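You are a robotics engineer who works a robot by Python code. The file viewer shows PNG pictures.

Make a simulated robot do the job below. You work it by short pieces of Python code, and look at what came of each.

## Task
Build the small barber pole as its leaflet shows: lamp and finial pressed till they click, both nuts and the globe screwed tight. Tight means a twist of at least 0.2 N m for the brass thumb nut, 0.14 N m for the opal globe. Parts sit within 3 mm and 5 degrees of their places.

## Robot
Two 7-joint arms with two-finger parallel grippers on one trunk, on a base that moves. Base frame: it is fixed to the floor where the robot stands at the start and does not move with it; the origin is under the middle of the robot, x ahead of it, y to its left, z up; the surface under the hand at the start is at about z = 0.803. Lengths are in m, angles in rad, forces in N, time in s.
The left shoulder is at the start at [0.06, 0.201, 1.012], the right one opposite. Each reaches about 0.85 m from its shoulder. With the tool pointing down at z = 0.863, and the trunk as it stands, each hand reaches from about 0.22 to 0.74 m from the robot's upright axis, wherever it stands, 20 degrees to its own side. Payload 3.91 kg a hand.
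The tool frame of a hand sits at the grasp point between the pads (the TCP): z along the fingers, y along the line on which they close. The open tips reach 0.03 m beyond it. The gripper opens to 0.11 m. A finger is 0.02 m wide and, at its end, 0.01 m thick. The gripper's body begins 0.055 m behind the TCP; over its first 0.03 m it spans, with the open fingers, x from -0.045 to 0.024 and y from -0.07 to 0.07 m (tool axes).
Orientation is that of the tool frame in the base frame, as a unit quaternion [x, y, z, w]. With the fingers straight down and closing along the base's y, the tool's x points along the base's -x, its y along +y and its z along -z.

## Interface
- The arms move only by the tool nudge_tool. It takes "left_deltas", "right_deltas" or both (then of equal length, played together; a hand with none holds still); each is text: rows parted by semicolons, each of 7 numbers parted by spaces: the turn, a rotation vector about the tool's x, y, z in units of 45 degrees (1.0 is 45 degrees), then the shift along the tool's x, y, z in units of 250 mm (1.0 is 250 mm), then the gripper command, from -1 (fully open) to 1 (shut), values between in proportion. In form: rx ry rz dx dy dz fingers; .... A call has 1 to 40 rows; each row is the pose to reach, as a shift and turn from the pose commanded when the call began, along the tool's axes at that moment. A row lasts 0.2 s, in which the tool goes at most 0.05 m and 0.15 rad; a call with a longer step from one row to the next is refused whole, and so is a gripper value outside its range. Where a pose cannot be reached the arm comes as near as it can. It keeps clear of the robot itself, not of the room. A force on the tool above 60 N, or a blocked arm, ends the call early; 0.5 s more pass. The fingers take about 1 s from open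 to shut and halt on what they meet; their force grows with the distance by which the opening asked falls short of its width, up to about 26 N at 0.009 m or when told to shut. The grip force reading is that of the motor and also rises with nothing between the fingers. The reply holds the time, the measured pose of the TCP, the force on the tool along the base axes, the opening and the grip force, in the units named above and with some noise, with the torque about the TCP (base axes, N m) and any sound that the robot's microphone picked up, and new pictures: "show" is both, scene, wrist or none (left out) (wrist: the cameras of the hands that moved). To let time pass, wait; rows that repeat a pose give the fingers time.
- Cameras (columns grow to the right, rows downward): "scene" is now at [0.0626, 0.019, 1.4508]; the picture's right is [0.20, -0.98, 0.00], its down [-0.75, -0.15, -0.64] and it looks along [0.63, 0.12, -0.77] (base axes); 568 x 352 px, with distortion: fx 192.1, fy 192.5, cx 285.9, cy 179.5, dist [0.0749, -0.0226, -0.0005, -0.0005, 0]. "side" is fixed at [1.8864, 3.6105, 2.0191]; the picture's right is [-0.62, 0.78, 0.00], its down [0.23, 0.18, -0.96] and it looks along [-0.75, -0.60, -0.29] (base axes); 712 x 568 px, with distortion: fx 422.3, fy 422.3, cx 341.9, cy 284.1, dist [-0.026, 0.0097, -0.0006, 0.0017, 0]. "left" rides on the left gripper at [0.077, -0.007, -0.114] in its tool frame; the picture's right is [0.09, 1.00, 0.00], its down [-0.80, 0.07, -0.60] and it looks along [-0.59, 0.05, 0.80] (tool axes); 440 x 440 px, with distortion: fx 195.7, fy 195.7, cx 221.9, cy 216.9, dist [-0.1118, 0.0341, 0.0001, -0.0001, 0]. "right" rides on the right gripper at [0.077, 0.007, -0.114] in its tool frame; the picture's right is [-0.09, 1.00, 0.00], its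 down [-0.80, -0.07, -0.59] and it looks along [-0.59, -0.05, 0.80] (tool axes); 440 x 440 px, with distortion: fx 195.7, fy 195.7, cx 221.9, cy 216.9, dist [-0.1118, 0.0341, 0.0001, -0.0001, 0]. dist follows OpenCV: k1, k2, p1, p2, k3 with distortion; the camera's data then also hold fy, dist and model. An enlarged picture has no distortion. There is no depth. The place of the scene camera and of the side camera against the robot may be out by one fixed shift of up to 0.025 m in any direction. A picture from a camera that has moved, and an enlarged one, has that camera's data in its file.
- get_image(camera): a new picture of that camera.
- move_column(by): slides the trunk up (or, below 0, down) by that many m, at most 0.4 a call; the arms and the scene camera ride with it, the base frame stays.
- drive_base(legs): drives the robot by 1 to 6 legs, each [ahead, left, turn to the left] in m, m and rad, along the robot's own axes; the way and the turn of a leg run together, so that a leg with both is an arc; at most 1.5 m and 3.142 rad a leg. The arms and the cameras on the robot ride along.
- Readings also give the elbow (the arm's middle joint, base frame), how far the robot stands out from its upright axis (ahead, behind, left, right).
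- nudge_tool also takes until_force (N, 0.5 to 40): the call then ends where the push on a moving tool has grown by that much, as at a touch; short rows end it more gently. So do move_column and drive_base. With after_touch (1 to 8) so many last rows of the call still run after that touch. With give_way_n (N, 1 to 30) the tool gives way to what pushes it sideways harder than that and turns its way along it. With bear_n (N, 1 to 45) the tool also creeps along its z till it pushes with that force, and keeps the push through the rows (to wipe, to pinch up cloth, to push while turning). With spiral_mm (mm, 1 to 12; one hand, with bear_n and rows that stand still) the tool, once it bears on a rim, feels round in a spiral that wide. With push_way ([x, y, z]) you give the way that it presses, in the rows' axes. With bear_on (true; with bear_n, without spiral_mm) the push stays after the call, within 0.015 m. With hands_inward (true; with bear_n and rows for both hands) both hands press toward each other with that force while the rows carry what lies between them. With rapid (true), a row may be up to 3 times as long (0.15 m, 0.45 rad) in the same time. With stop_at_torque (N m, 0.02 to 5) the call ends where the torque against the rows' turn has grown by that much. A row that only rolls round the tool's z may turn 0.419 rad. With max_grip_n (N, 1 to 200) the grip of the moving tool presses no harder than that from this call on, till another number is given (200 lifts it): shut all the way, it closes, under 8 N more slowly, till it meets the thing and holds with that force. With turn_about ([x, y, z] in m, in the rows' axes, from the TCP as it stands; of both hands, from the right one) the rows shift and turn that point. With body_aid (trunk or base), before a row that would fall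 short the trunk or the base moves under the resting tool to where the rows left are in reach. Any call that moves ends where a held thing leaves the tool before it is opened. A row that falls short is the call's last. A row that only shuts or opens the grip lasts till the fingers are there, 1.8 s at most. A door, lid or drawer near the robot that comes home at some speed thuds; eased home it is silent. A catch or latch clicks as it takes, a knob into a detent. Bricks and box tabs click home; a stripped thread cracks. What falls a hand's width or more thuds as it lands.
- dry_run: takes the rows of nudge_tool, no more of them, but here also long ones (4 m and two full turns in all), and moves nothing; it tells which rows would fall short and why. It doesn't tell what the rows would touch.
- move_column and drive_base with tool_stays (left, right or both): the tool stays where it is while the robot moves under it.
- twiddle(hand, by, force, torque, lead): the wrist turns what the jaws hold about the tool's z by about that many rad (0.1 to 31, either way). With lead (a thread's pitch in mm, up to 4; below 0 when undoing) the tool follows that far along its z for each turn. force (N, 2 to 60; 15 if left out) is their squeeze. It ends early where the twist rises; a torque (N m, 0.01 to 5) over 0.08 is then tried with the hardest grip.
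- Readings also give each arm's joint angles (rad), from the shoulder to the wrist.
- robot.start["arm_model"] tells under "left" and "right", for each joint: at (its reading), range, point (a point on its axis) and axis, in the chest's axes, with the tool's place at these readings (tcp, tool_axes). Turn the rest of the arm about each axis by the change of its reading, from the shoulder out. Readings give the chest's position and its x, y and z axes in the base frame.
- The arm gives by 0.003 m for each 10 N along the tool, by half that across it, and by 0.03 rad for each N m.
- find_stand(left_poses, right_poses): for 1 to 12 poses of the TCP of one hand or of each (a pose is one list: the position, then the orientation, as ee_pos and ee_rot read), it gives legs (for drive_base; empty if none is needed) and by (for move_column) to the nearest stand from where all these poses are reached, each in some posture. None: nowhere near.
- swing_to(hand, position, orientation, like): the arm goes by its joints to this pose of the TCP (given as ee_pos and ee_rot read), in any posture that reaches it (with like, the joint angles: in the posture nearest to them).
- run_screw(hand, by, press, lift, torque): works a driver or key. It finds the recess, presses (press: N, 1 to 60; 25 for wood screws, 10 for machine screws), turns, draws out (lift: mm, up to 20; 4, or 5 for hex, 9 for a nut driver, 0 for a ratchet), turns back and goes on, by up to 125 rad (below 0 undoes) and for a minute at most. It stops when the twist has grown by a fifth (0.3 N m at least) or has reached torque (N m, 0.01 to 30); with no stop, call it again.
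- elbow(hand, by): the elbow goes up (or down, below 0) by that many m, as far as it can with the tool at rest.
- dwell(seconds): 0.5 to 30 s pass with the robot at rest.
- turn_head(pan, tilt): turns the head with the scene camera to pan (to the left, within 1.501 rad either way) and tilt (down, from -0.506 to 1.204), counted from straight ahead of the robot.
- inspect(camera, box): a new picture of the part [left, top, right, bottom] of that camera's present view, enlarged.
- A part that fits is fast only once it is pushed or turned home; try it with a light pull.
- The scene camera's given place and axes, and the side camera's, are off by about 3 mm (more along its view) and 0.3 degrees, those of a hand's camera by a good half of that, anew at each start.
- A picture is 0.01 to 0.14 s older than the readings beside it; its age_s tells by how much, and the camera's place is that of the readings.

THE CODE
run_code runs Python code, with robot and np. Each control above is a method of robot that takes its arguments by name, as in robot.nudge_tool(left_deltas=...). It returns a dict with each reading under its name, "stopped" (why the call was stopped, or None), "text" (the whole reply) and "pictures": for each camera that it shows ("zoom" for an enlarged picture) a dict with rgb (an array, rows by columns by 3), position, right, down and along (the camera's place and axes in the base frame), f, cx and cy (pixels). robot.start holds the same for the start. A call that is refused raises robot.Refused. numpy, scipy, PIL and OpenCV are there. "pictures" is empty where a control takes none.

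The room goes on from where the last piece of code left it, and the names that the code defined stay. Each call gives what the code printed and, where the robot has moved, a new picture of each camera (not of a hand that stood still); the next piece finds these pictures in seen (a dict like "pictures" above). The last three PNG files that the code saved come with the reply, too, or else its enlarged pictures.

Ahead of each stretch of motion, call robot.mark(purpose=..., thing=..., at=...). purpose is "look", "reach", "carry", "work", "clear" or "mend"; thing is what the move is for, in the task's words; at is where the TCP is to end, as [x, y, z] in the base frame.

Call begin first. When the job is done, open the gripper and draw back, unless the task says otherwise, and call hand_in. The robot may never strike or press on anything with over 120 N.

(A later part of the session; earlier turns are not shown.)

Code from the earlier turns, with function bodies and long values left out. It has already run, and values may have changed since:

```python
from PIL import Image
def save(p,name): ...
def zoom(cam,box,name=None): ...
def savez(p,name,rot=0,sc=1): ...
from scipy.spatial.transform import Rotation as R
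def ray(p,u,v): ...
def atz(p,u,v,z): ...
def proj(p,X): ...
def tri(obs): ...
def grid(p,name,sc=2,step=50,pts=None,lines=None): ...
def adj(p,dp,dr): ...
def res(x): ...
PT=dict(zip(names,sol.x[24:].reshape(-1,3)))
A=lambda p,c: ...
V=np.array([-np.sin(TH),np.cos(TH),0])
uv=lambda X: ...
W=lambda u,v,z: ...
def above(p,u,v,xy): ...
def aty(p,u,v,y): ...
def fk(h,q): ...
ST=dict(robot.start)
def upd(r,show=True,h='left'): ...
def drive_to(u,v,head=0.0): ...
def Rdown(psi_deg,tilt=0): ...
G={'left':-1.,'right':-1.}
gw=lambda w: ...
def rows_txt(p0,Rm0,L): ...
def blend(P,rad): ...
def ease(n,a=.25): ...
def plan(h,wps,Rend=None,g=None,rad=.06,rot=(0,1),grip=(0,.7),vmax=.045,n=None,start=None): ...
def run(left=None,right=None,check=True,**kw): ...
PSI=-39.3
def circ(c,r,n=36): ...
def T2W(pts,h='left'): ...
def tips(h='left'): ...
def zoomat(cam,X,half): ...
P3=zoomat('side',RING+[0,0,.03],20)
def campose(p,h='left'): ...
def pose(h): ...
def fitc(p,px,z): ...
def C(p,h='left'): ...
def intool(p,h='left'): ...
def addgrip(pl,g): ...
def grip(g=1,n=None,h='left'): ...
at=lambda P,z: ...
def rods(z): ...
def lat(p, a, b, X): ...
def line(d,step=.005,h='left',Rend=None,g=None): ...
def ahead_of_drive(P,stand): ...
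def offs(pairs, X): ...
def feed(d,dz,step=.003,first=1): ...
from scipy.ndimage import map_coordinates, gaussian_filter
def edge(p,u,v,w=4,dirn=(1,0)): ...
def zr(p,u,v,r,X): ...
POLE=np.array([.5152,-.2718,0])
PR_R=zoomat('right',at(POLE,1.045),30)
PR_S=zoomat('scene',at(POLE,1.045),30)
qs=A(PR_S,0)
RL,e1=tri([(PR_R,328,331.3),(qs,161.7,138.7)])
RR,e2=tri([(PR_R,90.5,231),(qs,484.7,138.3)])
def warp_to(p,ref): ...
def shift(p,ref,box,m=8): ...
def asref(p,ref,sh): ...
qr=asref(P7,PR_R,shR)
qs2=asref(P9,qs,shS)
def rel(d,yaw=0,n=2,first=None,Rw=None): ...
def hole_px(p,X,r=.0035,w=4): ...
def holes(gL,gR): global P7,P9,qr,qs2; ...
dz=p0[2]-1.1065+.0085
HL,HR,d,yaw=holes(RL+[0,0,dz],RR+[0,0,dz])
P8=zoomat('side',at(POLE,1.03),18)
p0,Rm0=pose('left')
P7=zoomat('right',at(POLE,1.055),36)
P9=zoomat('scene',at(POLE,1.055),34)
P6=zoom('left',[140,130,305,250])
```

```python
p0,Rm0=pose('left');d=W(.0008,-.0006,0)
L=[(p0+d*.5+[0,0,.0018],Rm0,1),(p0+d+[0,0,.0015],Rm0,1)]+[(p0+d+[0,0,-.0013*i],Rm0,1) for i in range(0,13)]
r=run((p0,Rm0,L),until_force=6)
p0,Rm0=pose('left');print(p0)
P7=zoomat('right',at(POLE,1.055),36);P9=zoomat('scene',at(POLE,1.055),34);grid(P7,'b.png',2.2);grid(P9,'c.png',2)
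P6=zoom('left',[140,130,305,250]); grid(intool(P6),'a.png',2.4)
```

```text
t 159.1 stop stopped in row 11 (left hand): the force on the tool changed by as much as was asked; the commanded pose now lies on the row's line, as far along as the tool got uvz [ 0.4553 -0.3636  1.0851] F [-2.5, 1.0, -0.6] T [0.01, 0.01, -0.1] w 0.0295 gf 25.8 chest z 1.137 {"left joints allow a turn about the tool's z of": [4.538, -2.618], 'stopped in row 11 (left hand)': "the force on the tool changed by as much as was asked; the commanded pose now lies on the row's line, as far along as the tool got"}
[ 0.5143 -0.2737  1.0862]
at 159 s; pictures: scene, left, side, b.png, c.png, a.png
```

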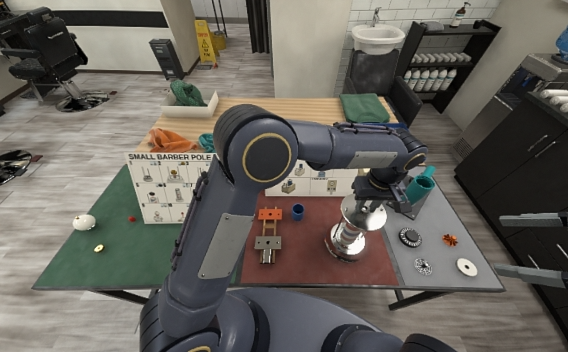

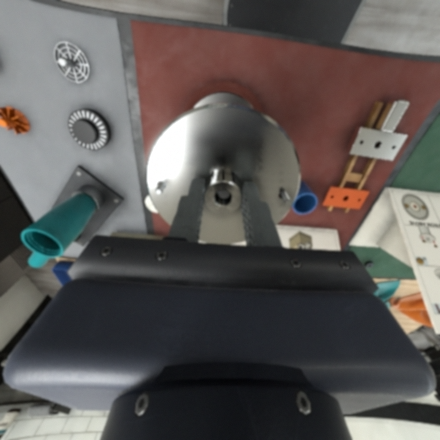

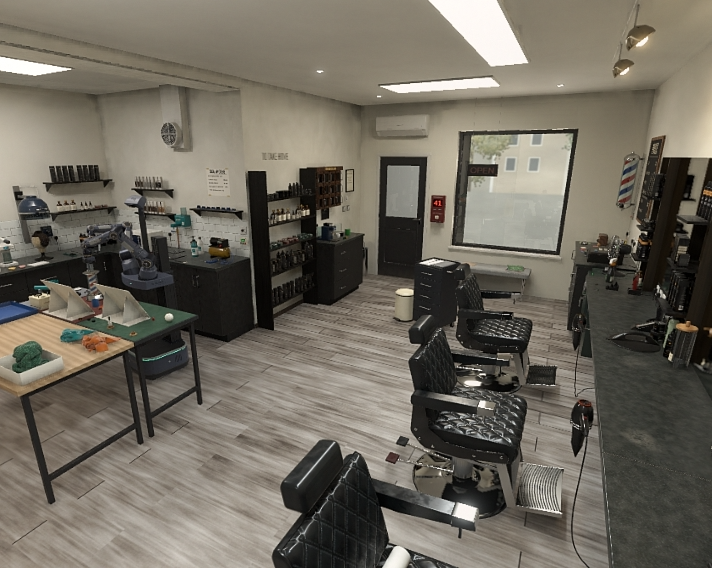

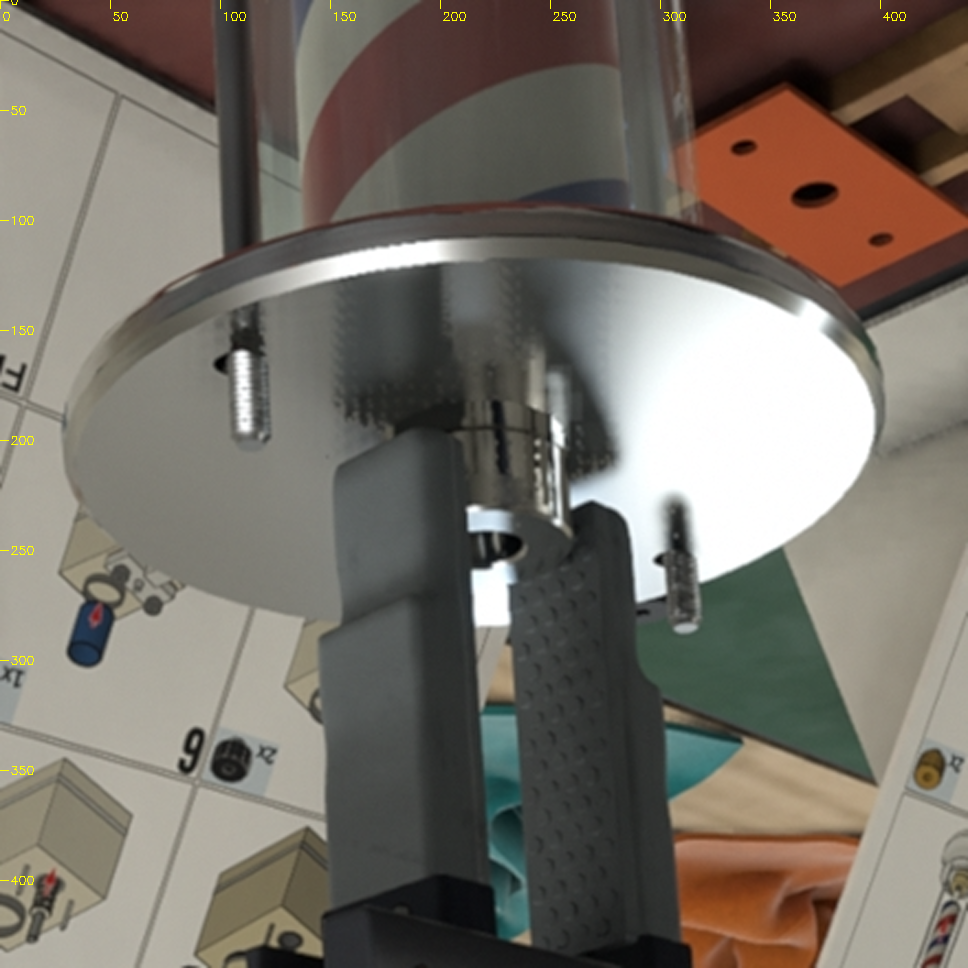

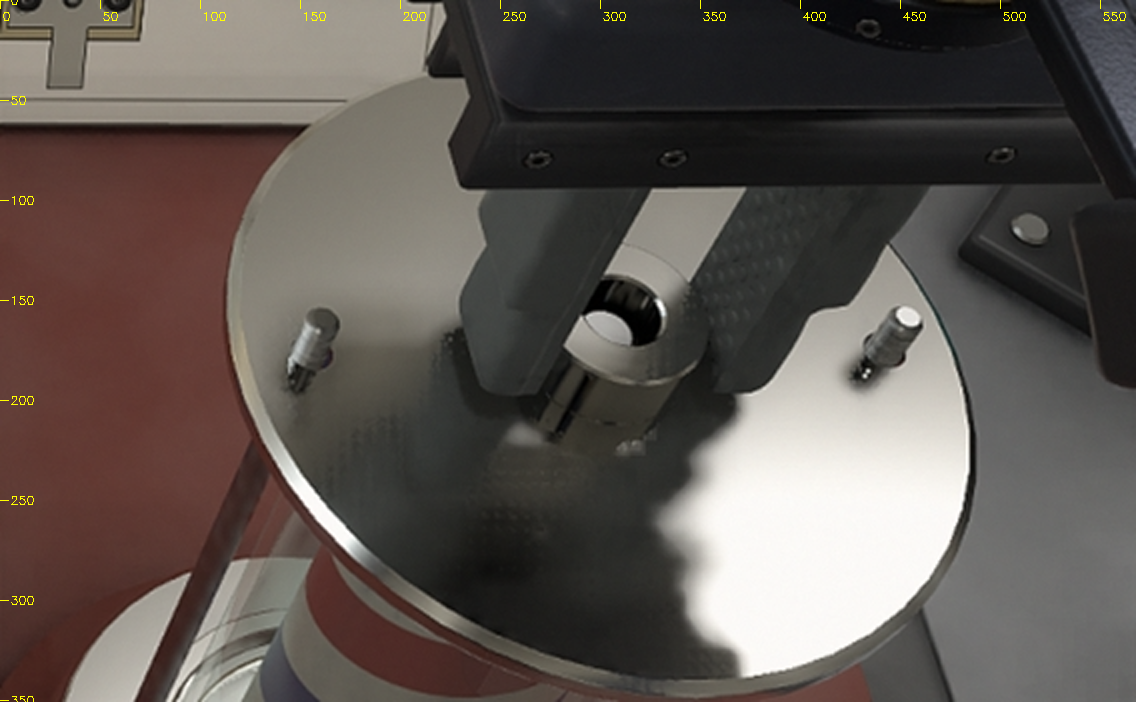

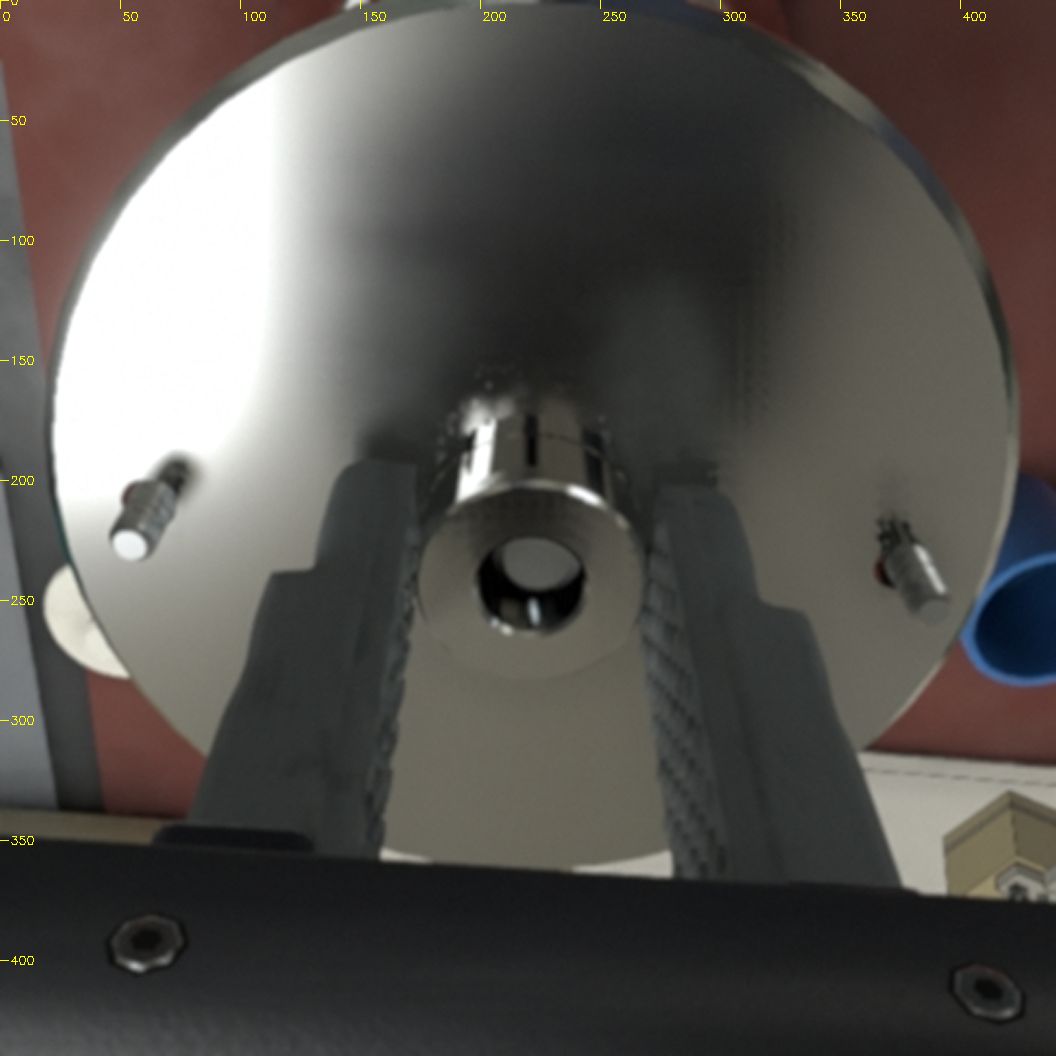

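```python
savez(zoom('scene',[192,180,250,204]),'a.png',0,2)
P8b=zoomat('side',at(POLE,1.03),12); grid(A(P8b,1),'b.png',1.5,pts=circ(at(POLE,1.040),.0393,24))
im=Image.fromarray(P3['rgb'][190:320,200:400].astype(np.uint8)).resize((1000,650),Image.BICUBIC);im.save('c.png')
print(fitc(PR_R,[(347,200),(215,147.5),(225,277),(100,187),(120,262),(320,248)],1.039),fitc(qs,[(185,155),(280,75.5),(428.5,205),(335,280)],1.039),(RL+RR)/2)
print(fitc(PR_R,[(347,200),(215,147.5),(225,277),(100,187),(120,262),(320,248)],1.041),fitc(qs,[(185,155),(280,75.5),(428.5,205),(335,280)],1.041))
print((atz(PR_R,328,331.3,1.0631)+atz(PR_R,90.5,231,1.0631))/2,(atz(qs,161.7,138.7,1.0631)+atz(qs,484.7,138.3,1.0631))/2)
```

```text
[ 0.519  -0.2665  0.0405] [ 0.5161 -0.2725  0.0392] [ 0.5156 -0.2711  1.0631]
[ 0.5172 -0.2698  0.0401] [ 0.5147 -0.2718  0.039 ]
[ 0.5169 -0.2703  1.0631] [ 0.5145 -0.2708  1.0631]
at 159 s; pictures: a.png, b.png, c.png
```

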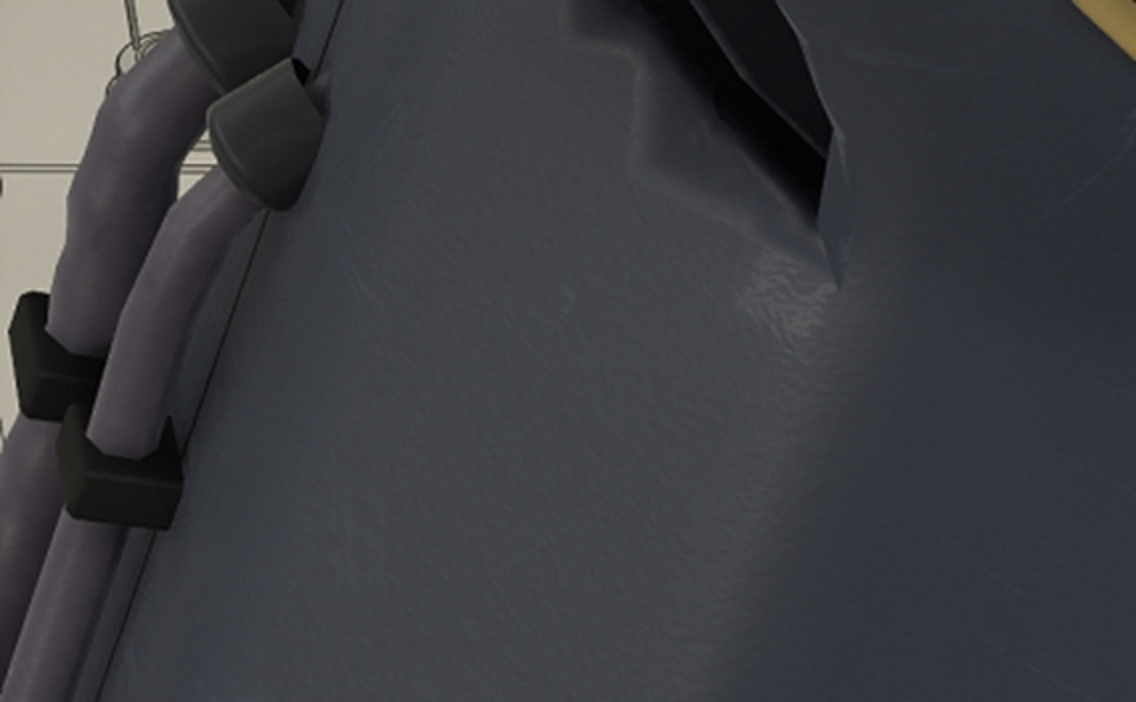

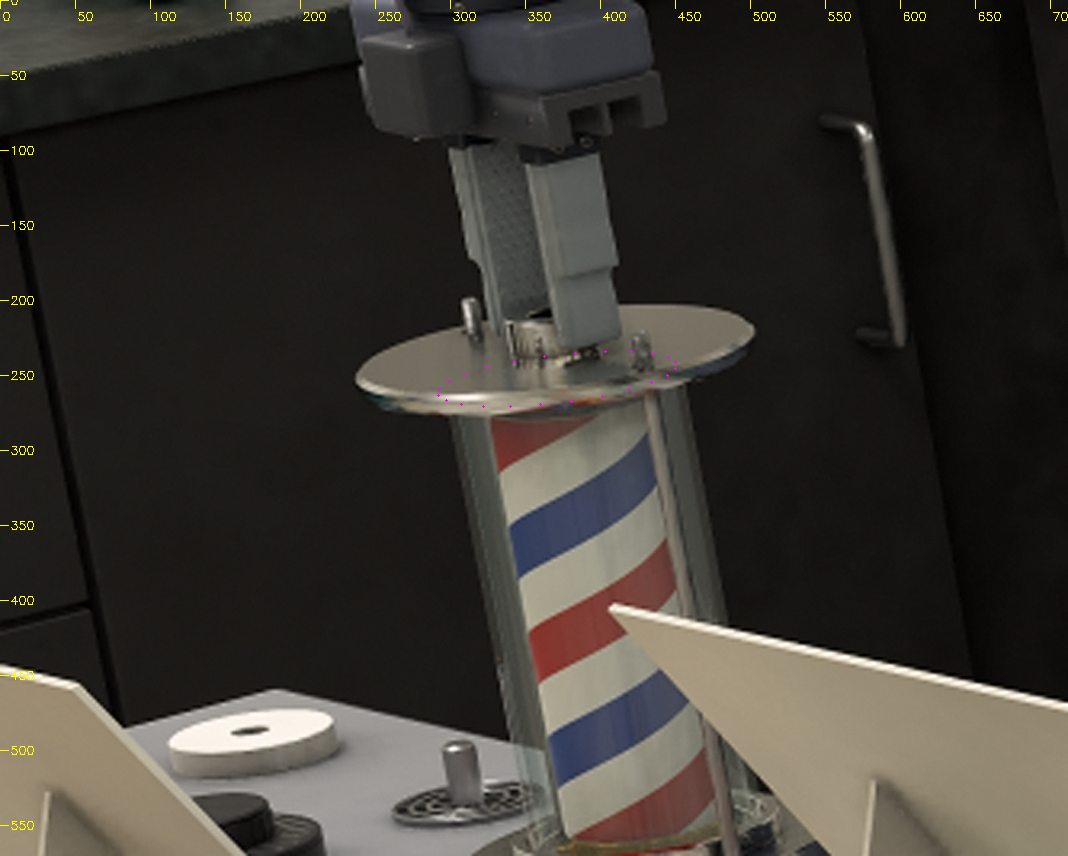

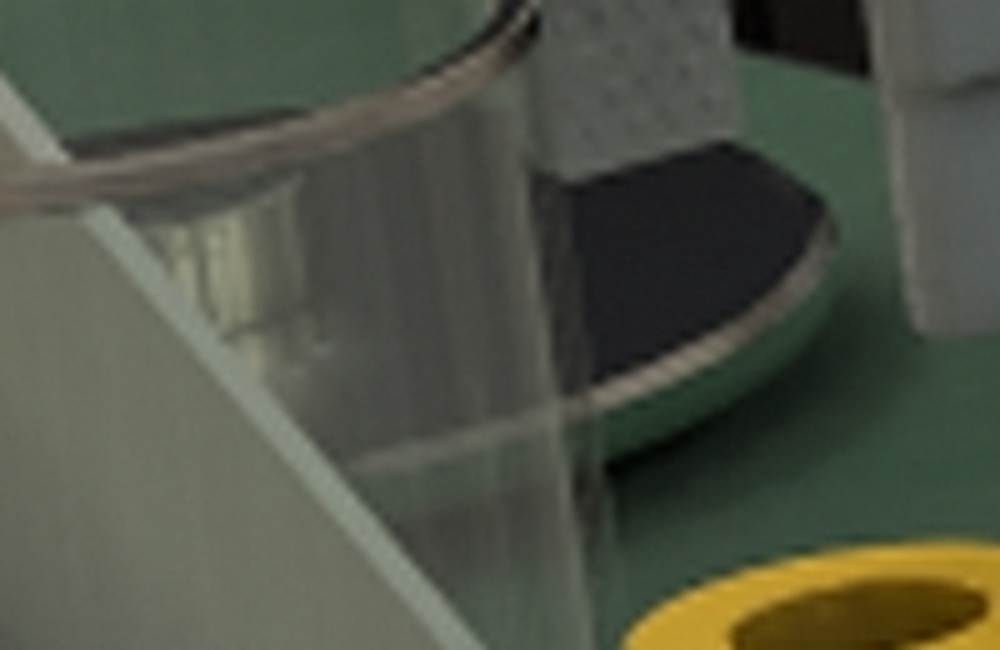

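```python
robot.mark(purpose='work',thing='top plate',at=at(POLE,1.085))
p0,Rm0=pose('left');d=W(-.0008,.0005,0)
L=[(p0+d+[0,0,.0004],Rm0,1),(p0+d,Rm0,1)]+[(p0+d+[0,0,-.001*i],Rm0,1) for i in range(1,12)]
r=run((p0,Rm0,L),until_force=8)
p0,Rm0=pose('left');print(p0)
P7=zoomat('right',at(POLE,1.055),36);P9=zoomat('scene',at(POLE,1.055),34);grid(P7,'b.png',2.2);grid(P9,'c.png',2)
P6=zoom('left',[140,130,305,250]); grid(intool(P6),'a.png',2.4)
```

```text
t 160.9 stop stopped in row 7 (left hand): the force on the tool changed by as much as was asked; the commanded pose now lies on the row's line, as far along as the tool got uvz [ 0.4537 -0.3635  1.0851] F [0.7, 0.9, -0.8] T [-0.05, -0.06, 0.04] w 0.0295 gf 26.3 chest z 1.1369 {"left joints allow a turn about the tool's z of": [4.538, -2.618], 'stopped in row 7 (left hand)': "the force on the tool changed by as much as was asked; the commanded pose now lies on the row's line, as far along as the tool got"}
[ 0.5137 -0.2738  1.0852]
at 161 s; pictures: scene, side, b.png, c.png, a.png
```

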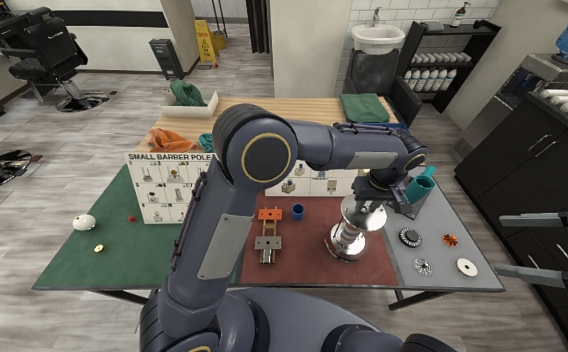

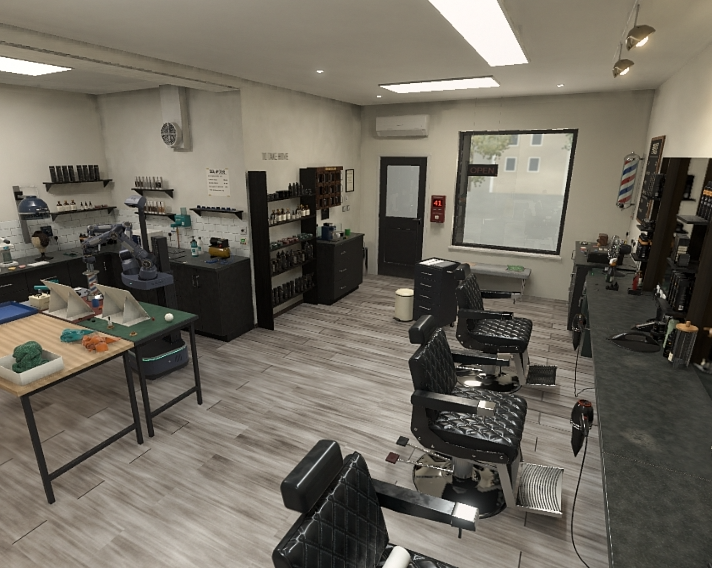

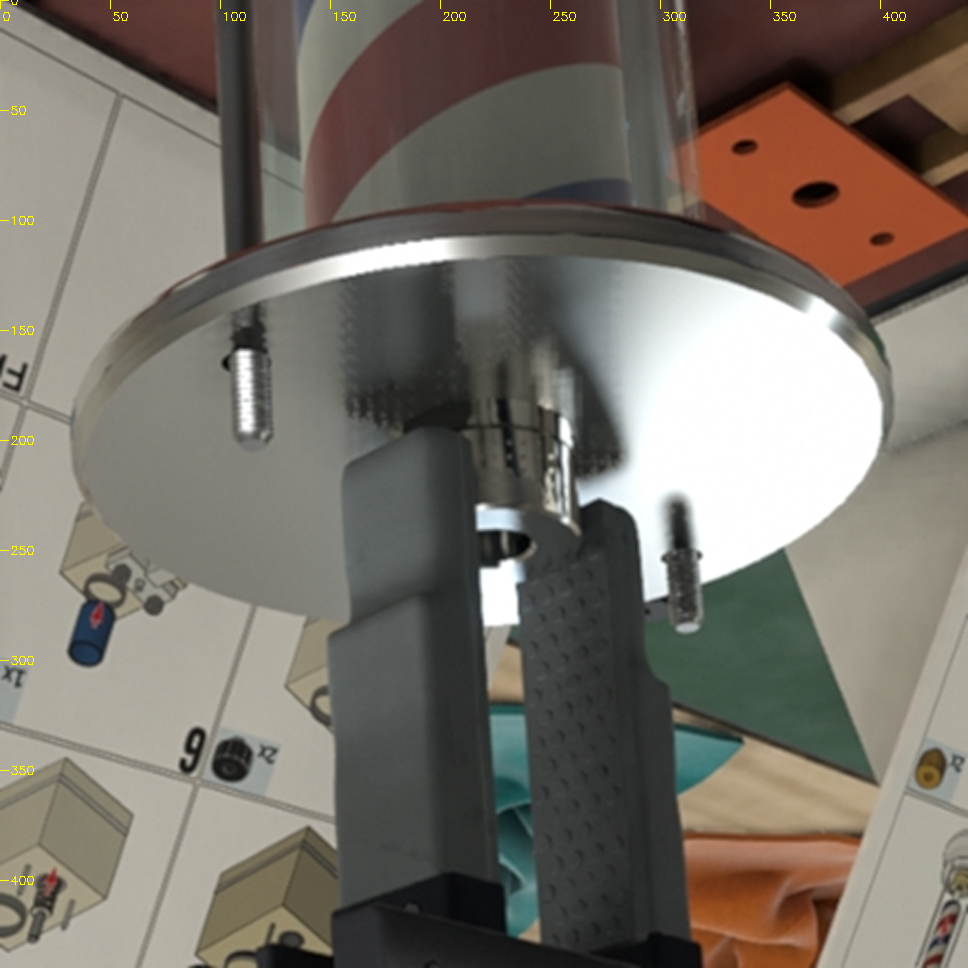

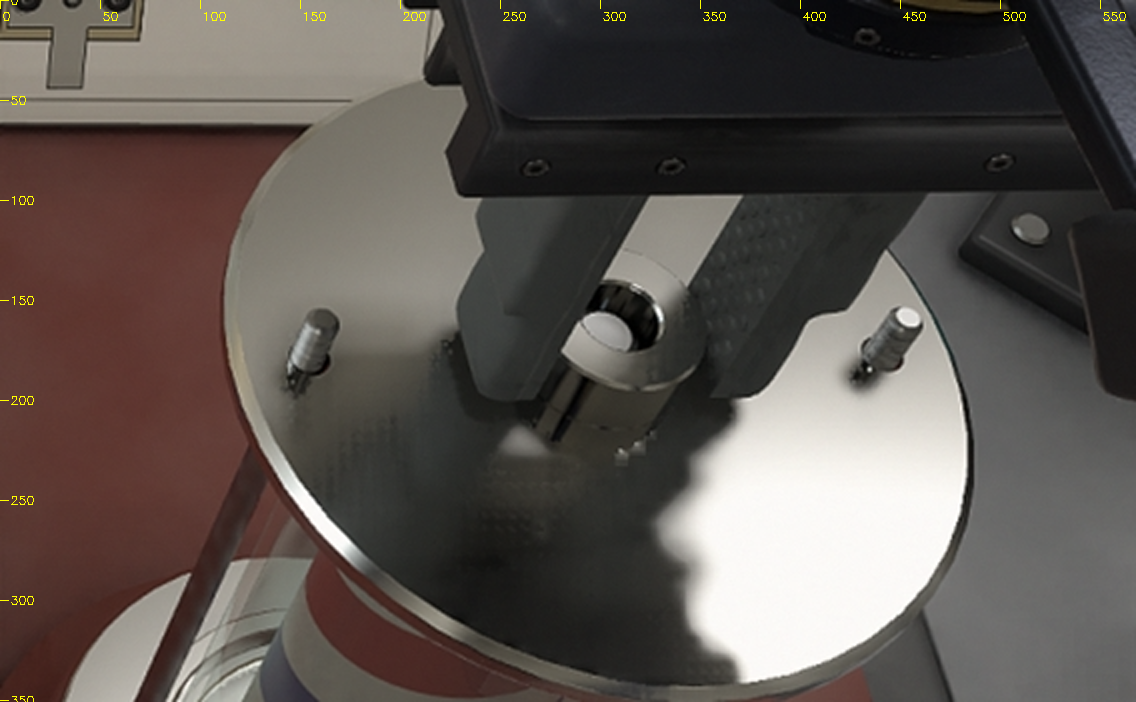

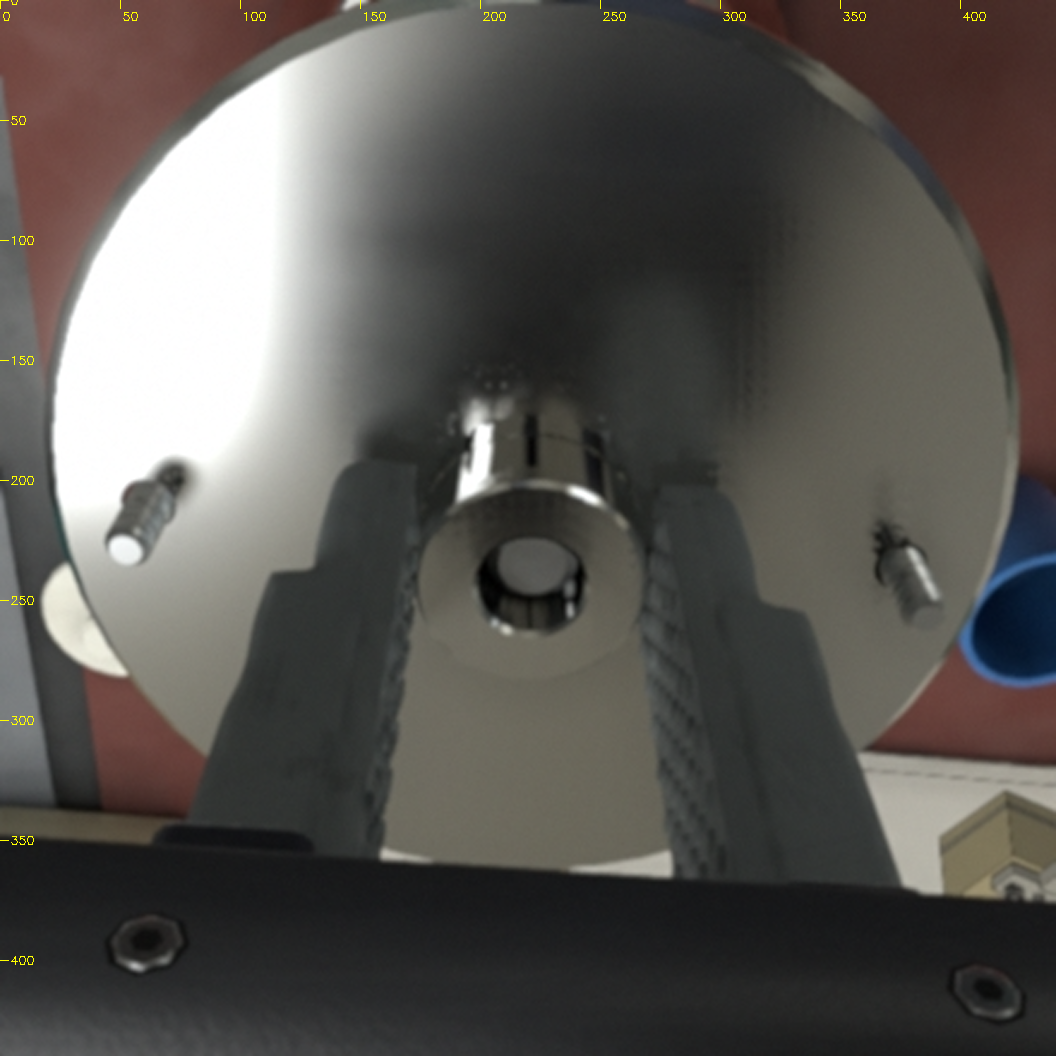

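```python
NUT1=PT['nut1'].copy()
robot.mark(purpose='clear',thing='top plate',at=at(POLE,1.14))
grip(gw(.050))
robot.mark(purpose='reach',thing='brass thumb nut',at=at(NUT1,.838))
p0,Rm0=pose('left')
r=run(plan('left',[at(p0,1.16),W(.43,0,1.14),W(.43,.50,1.03),at(NUT1,.96),at(NUT1,.875)],Rdown(11),g=gw(.05),rad=[.045,.15,.1,.05]))
p0,Rm0=pose('left');print(p0,Rm0)
P4=zoom('left',[175,125,270,220]); grid(intool(P4),'a.png',2,pts=circ([0,0,p0[2]-.8167],.014,24))
PT_R=zoomat('right',at(POLE,1.055),36);grid(PT_R,'b.png',2);PT_S=zoomat('scene',at(POLE,1.055),34)
P5=zoomat('side',at(NUT1,.85),18); grid(A(P5,1),'c.png',1.5,pts=tips())
```

```text
t 161.8 stop None uvz [ 0.4532 -0.3633  1.0846] F [0.4, -0.1, 0.7] T [0.03, 0.0, 0.0] w 0.0496 gf 0.1 chest z 1.137 {'left_mean force': [0.39, 0.38, -0.28], 'right_mean force': [0.01, -0.13, -0.07], "left joints allow a turn about the tool's z of": [4.538, -2.618]}
t 169.5 stop None uvz [0.4376 0.5748 0.8776] F [0.4, 0.7, -0.9] T [0.01, 0.02, 0.01] w 0.0496 gf 0.1 chest z 1.1357 {"left joints allow a turn about the tool's z of": [1.92, -4.538]}
[0.3235 0.6463 0.8767] [[-0.9811 -0.1937  0.0008]
 [-0.1937  0.9811  0.0025]
 [-0.0013  0.0022 -1.    ]]
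at 169 s; pictures: scene, left, side, a.png, b.png, c.png
```

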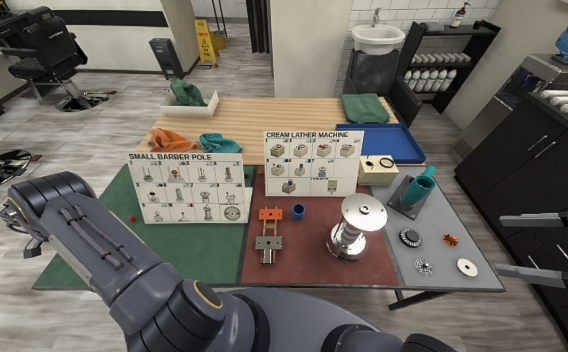

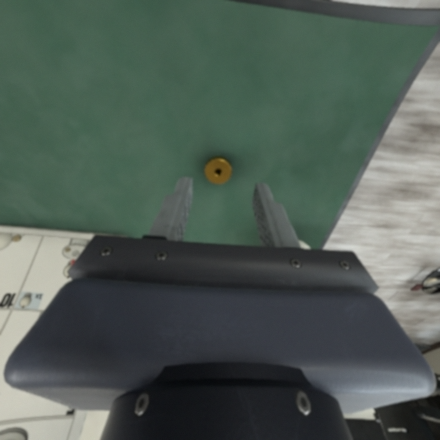

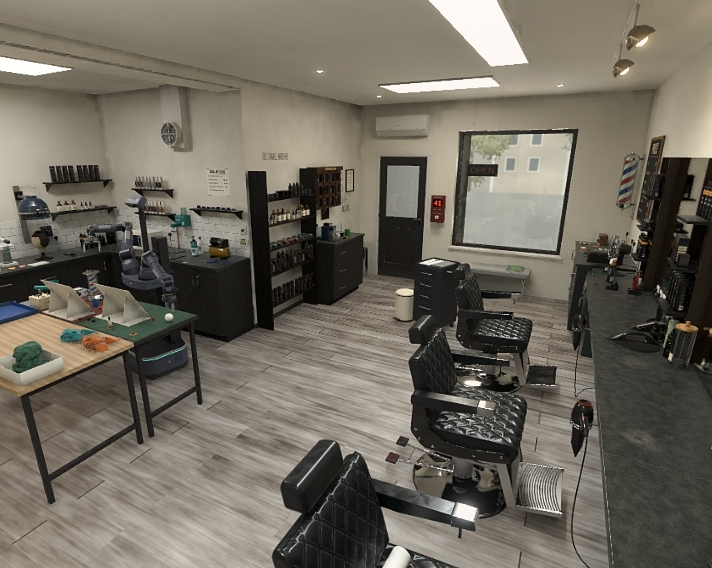

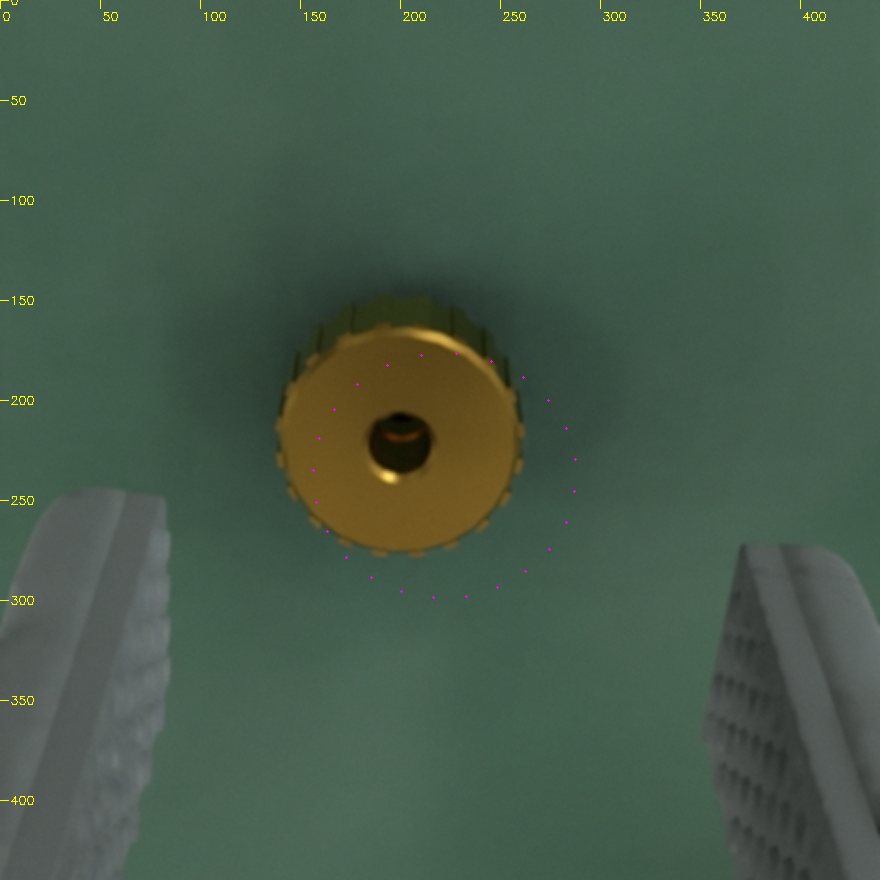

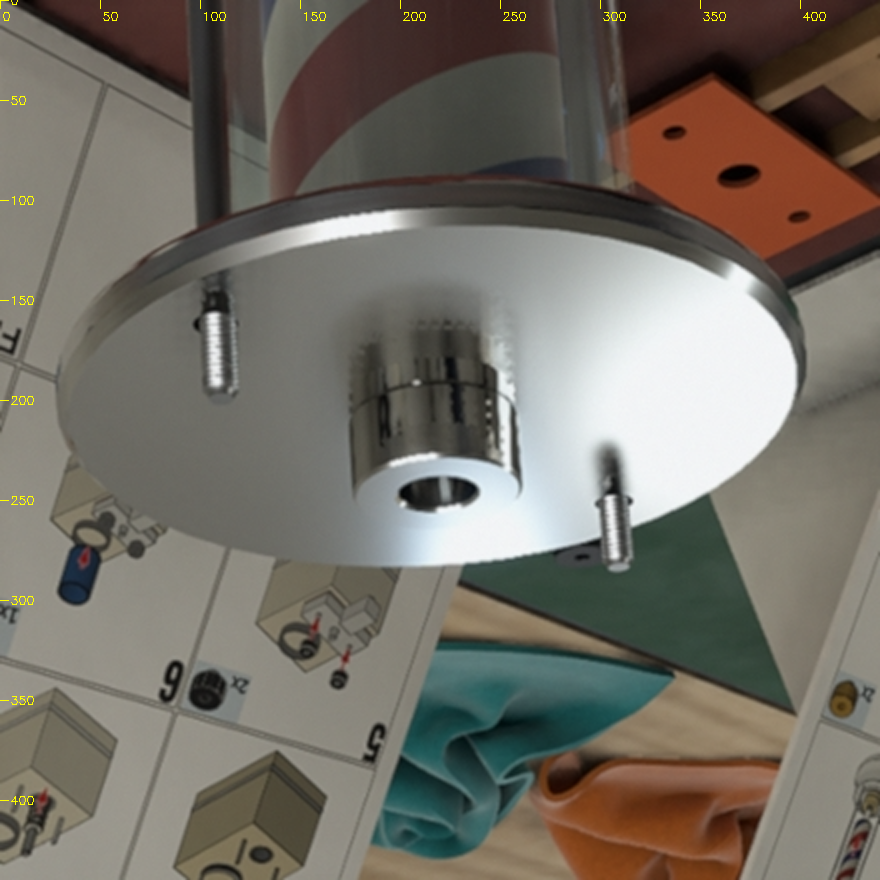

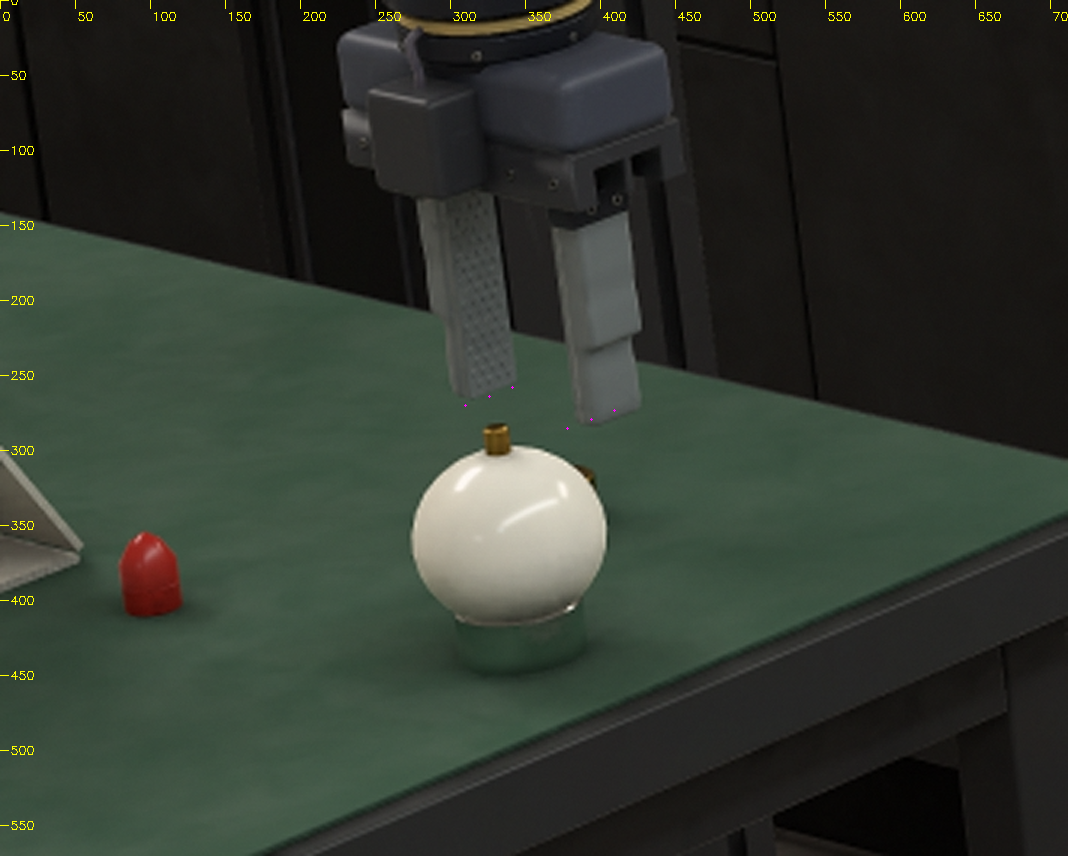

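```python
c=fitc(intool(P4),[(139.5,220),(200,163.5),(261,221),(200,276.5)],p0[2]-.8160);print(c)
tgt=p0+Rm0@[c[0],c[1],0]
r=run(plan('left',[at(tgt,.862),at(tgt,.8372)],vmax=.012,rad=.01,g=gw(.044)))
p0,Rm0=pose('left');print(p0)
P4=zoom('left',[180,140,266,226]); grid(intool(P4),'a.png',2,pts=np.r_[circ([0,0,p0[2]-.816],.013,24),[[0,0,p0[2]-.816]]])
P5=zoomat('right',at(NUT1,.83),20); grid(P5,'c.png',2)
```

```text
[ 0.0033 -0.0049  0.0127]
t 171.1 stop None uvz [0.4337 0.5693 0.8367] F [0.5, 0.8, 0.2] T [-0.03, 0.02, 0.0] w 0.0437 gf 0.1 chest z 1.1357 {"left joints allow a turn about the tool's z of": [2.094, -4.538]}
[0.3211 0.6396 0.8376]
at 171 s; pictures: scene, left, side, a.png, c.png
```

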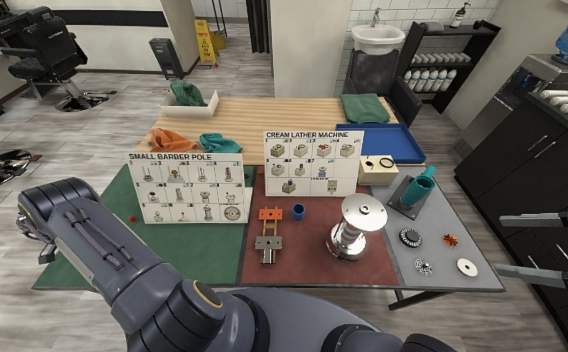

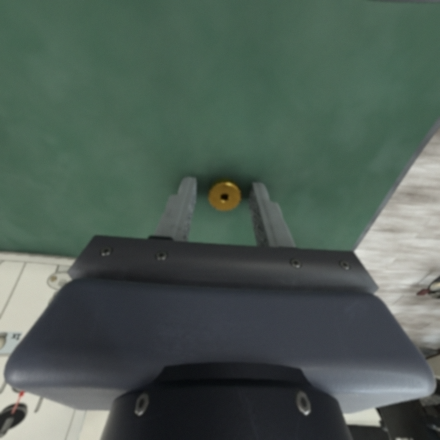

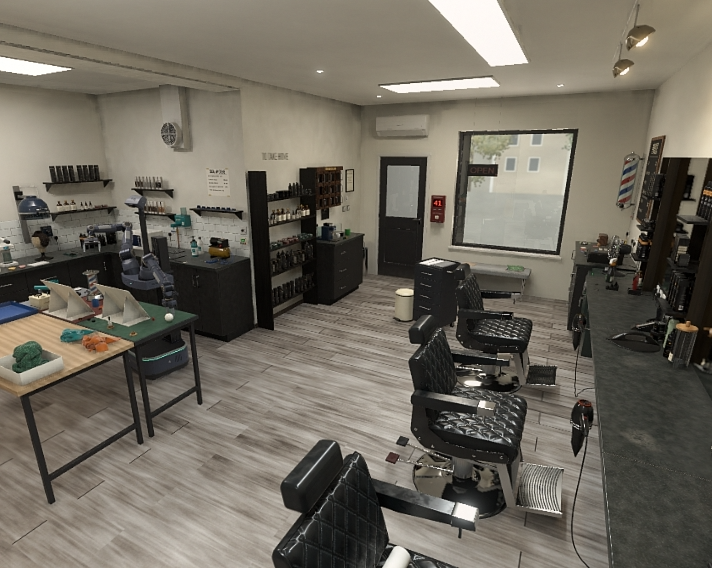

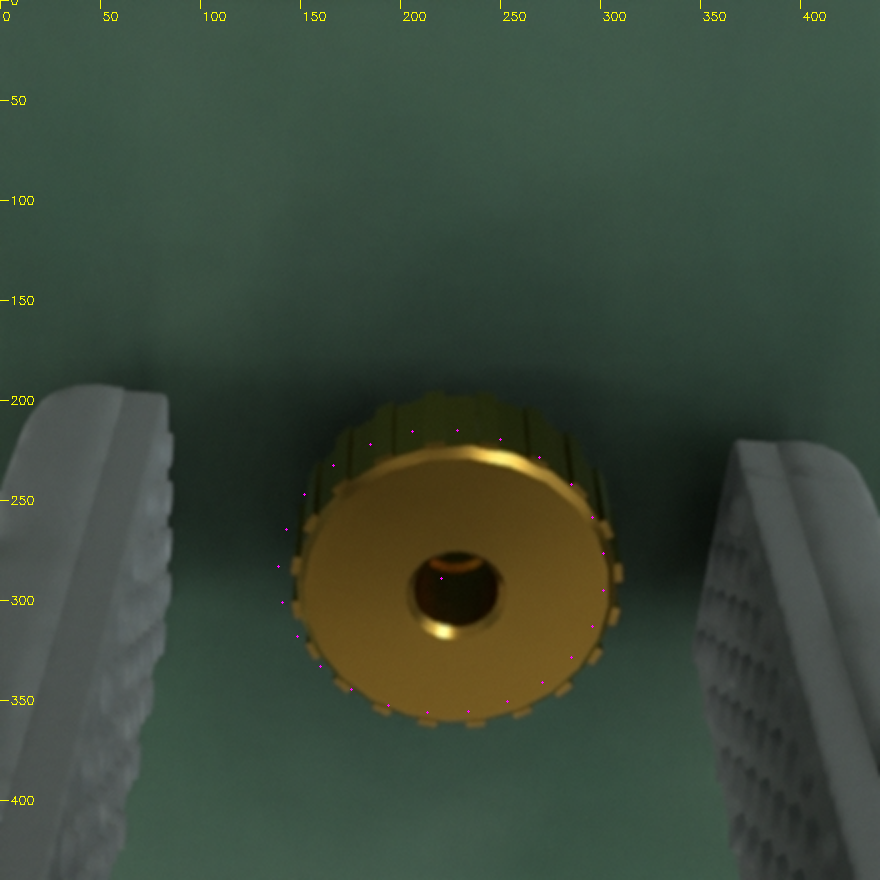

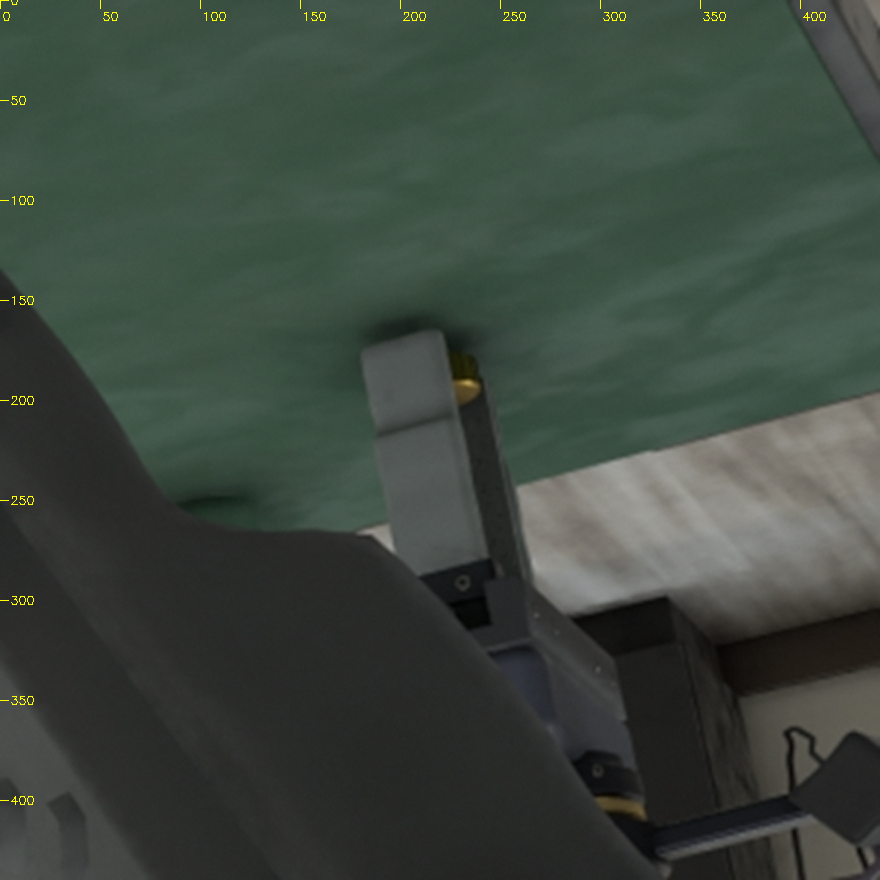

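```python
grip(1,20);ZN=pose('left')[0][2]
assert .021<ST['left_gripper_width']<.028
PN0=zoom('left',[180,140,266,226])
RODR=np.r_[(POLE-.052*V)[:2],1.0655];RODL=np.r_[(POLE+.052*V)[:2],1.0655]
robot.mark(purpose='carry',thing='brass thumb nut',at=at(RODR,1.095))
p0,Rm0=pose('left')
r=run(plan('left',[at(p0,.98),W(.43,0,1.15),at(RODR,1.165),at(RODR,1.108)],Rdown(PSI),rad=[.08,.15,.04],rot=(.15,.8)))
print(pose('left'))
P6=zoom('left',[180,140,266,226]); grid(intool(P6),'a.png',2,pts=np.r_[circ([0,0,.0216],.0125,24),[[0,0,.0216]]])
P7=zoomat('right',at(RODR,1.07),22); grid(P7,'b.png',2)
P9=zoomat('scene',at(RODR,1.07),24); grid(P9,'c.png',2)
```

```text
t 172.5 stop None uvz [0.434  0.5688 0.837 ] F [0.4, 0.4, 0.8] T [-0.02, -0.01, -0.01] w 0.0234 gf 17.3 chest z 1.1357 {'left_mean force': [-0.15, -0.08, 0.01], 'right_mean force': [-0.05, -0.19, 0.18], "left joints allow a turn about the tool's z of": [2.094, -4.538]}
t 180.5 stop None uvz [ 0.4538 -0.4128  1.1129] F [0.3, 0.7, 0.5] T [-0.03, 0.02, 0.01] w 0.0234 gf 17.5 chest z 1.1375 {"left joints allow a turn about the tool's z of": [3.665, -3.142]}
(array([ 0.5234, -0.3218,  1.114 ]), array([[-0.7737,  0.6336,  0.001 ],
       [ 0.6336,  0.7736, -0.0082],
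       [-0.0059, -0.0057, -1.    ]]))
at 180 s; pictures: scene, left, side, a.png, b.png, c.png
```

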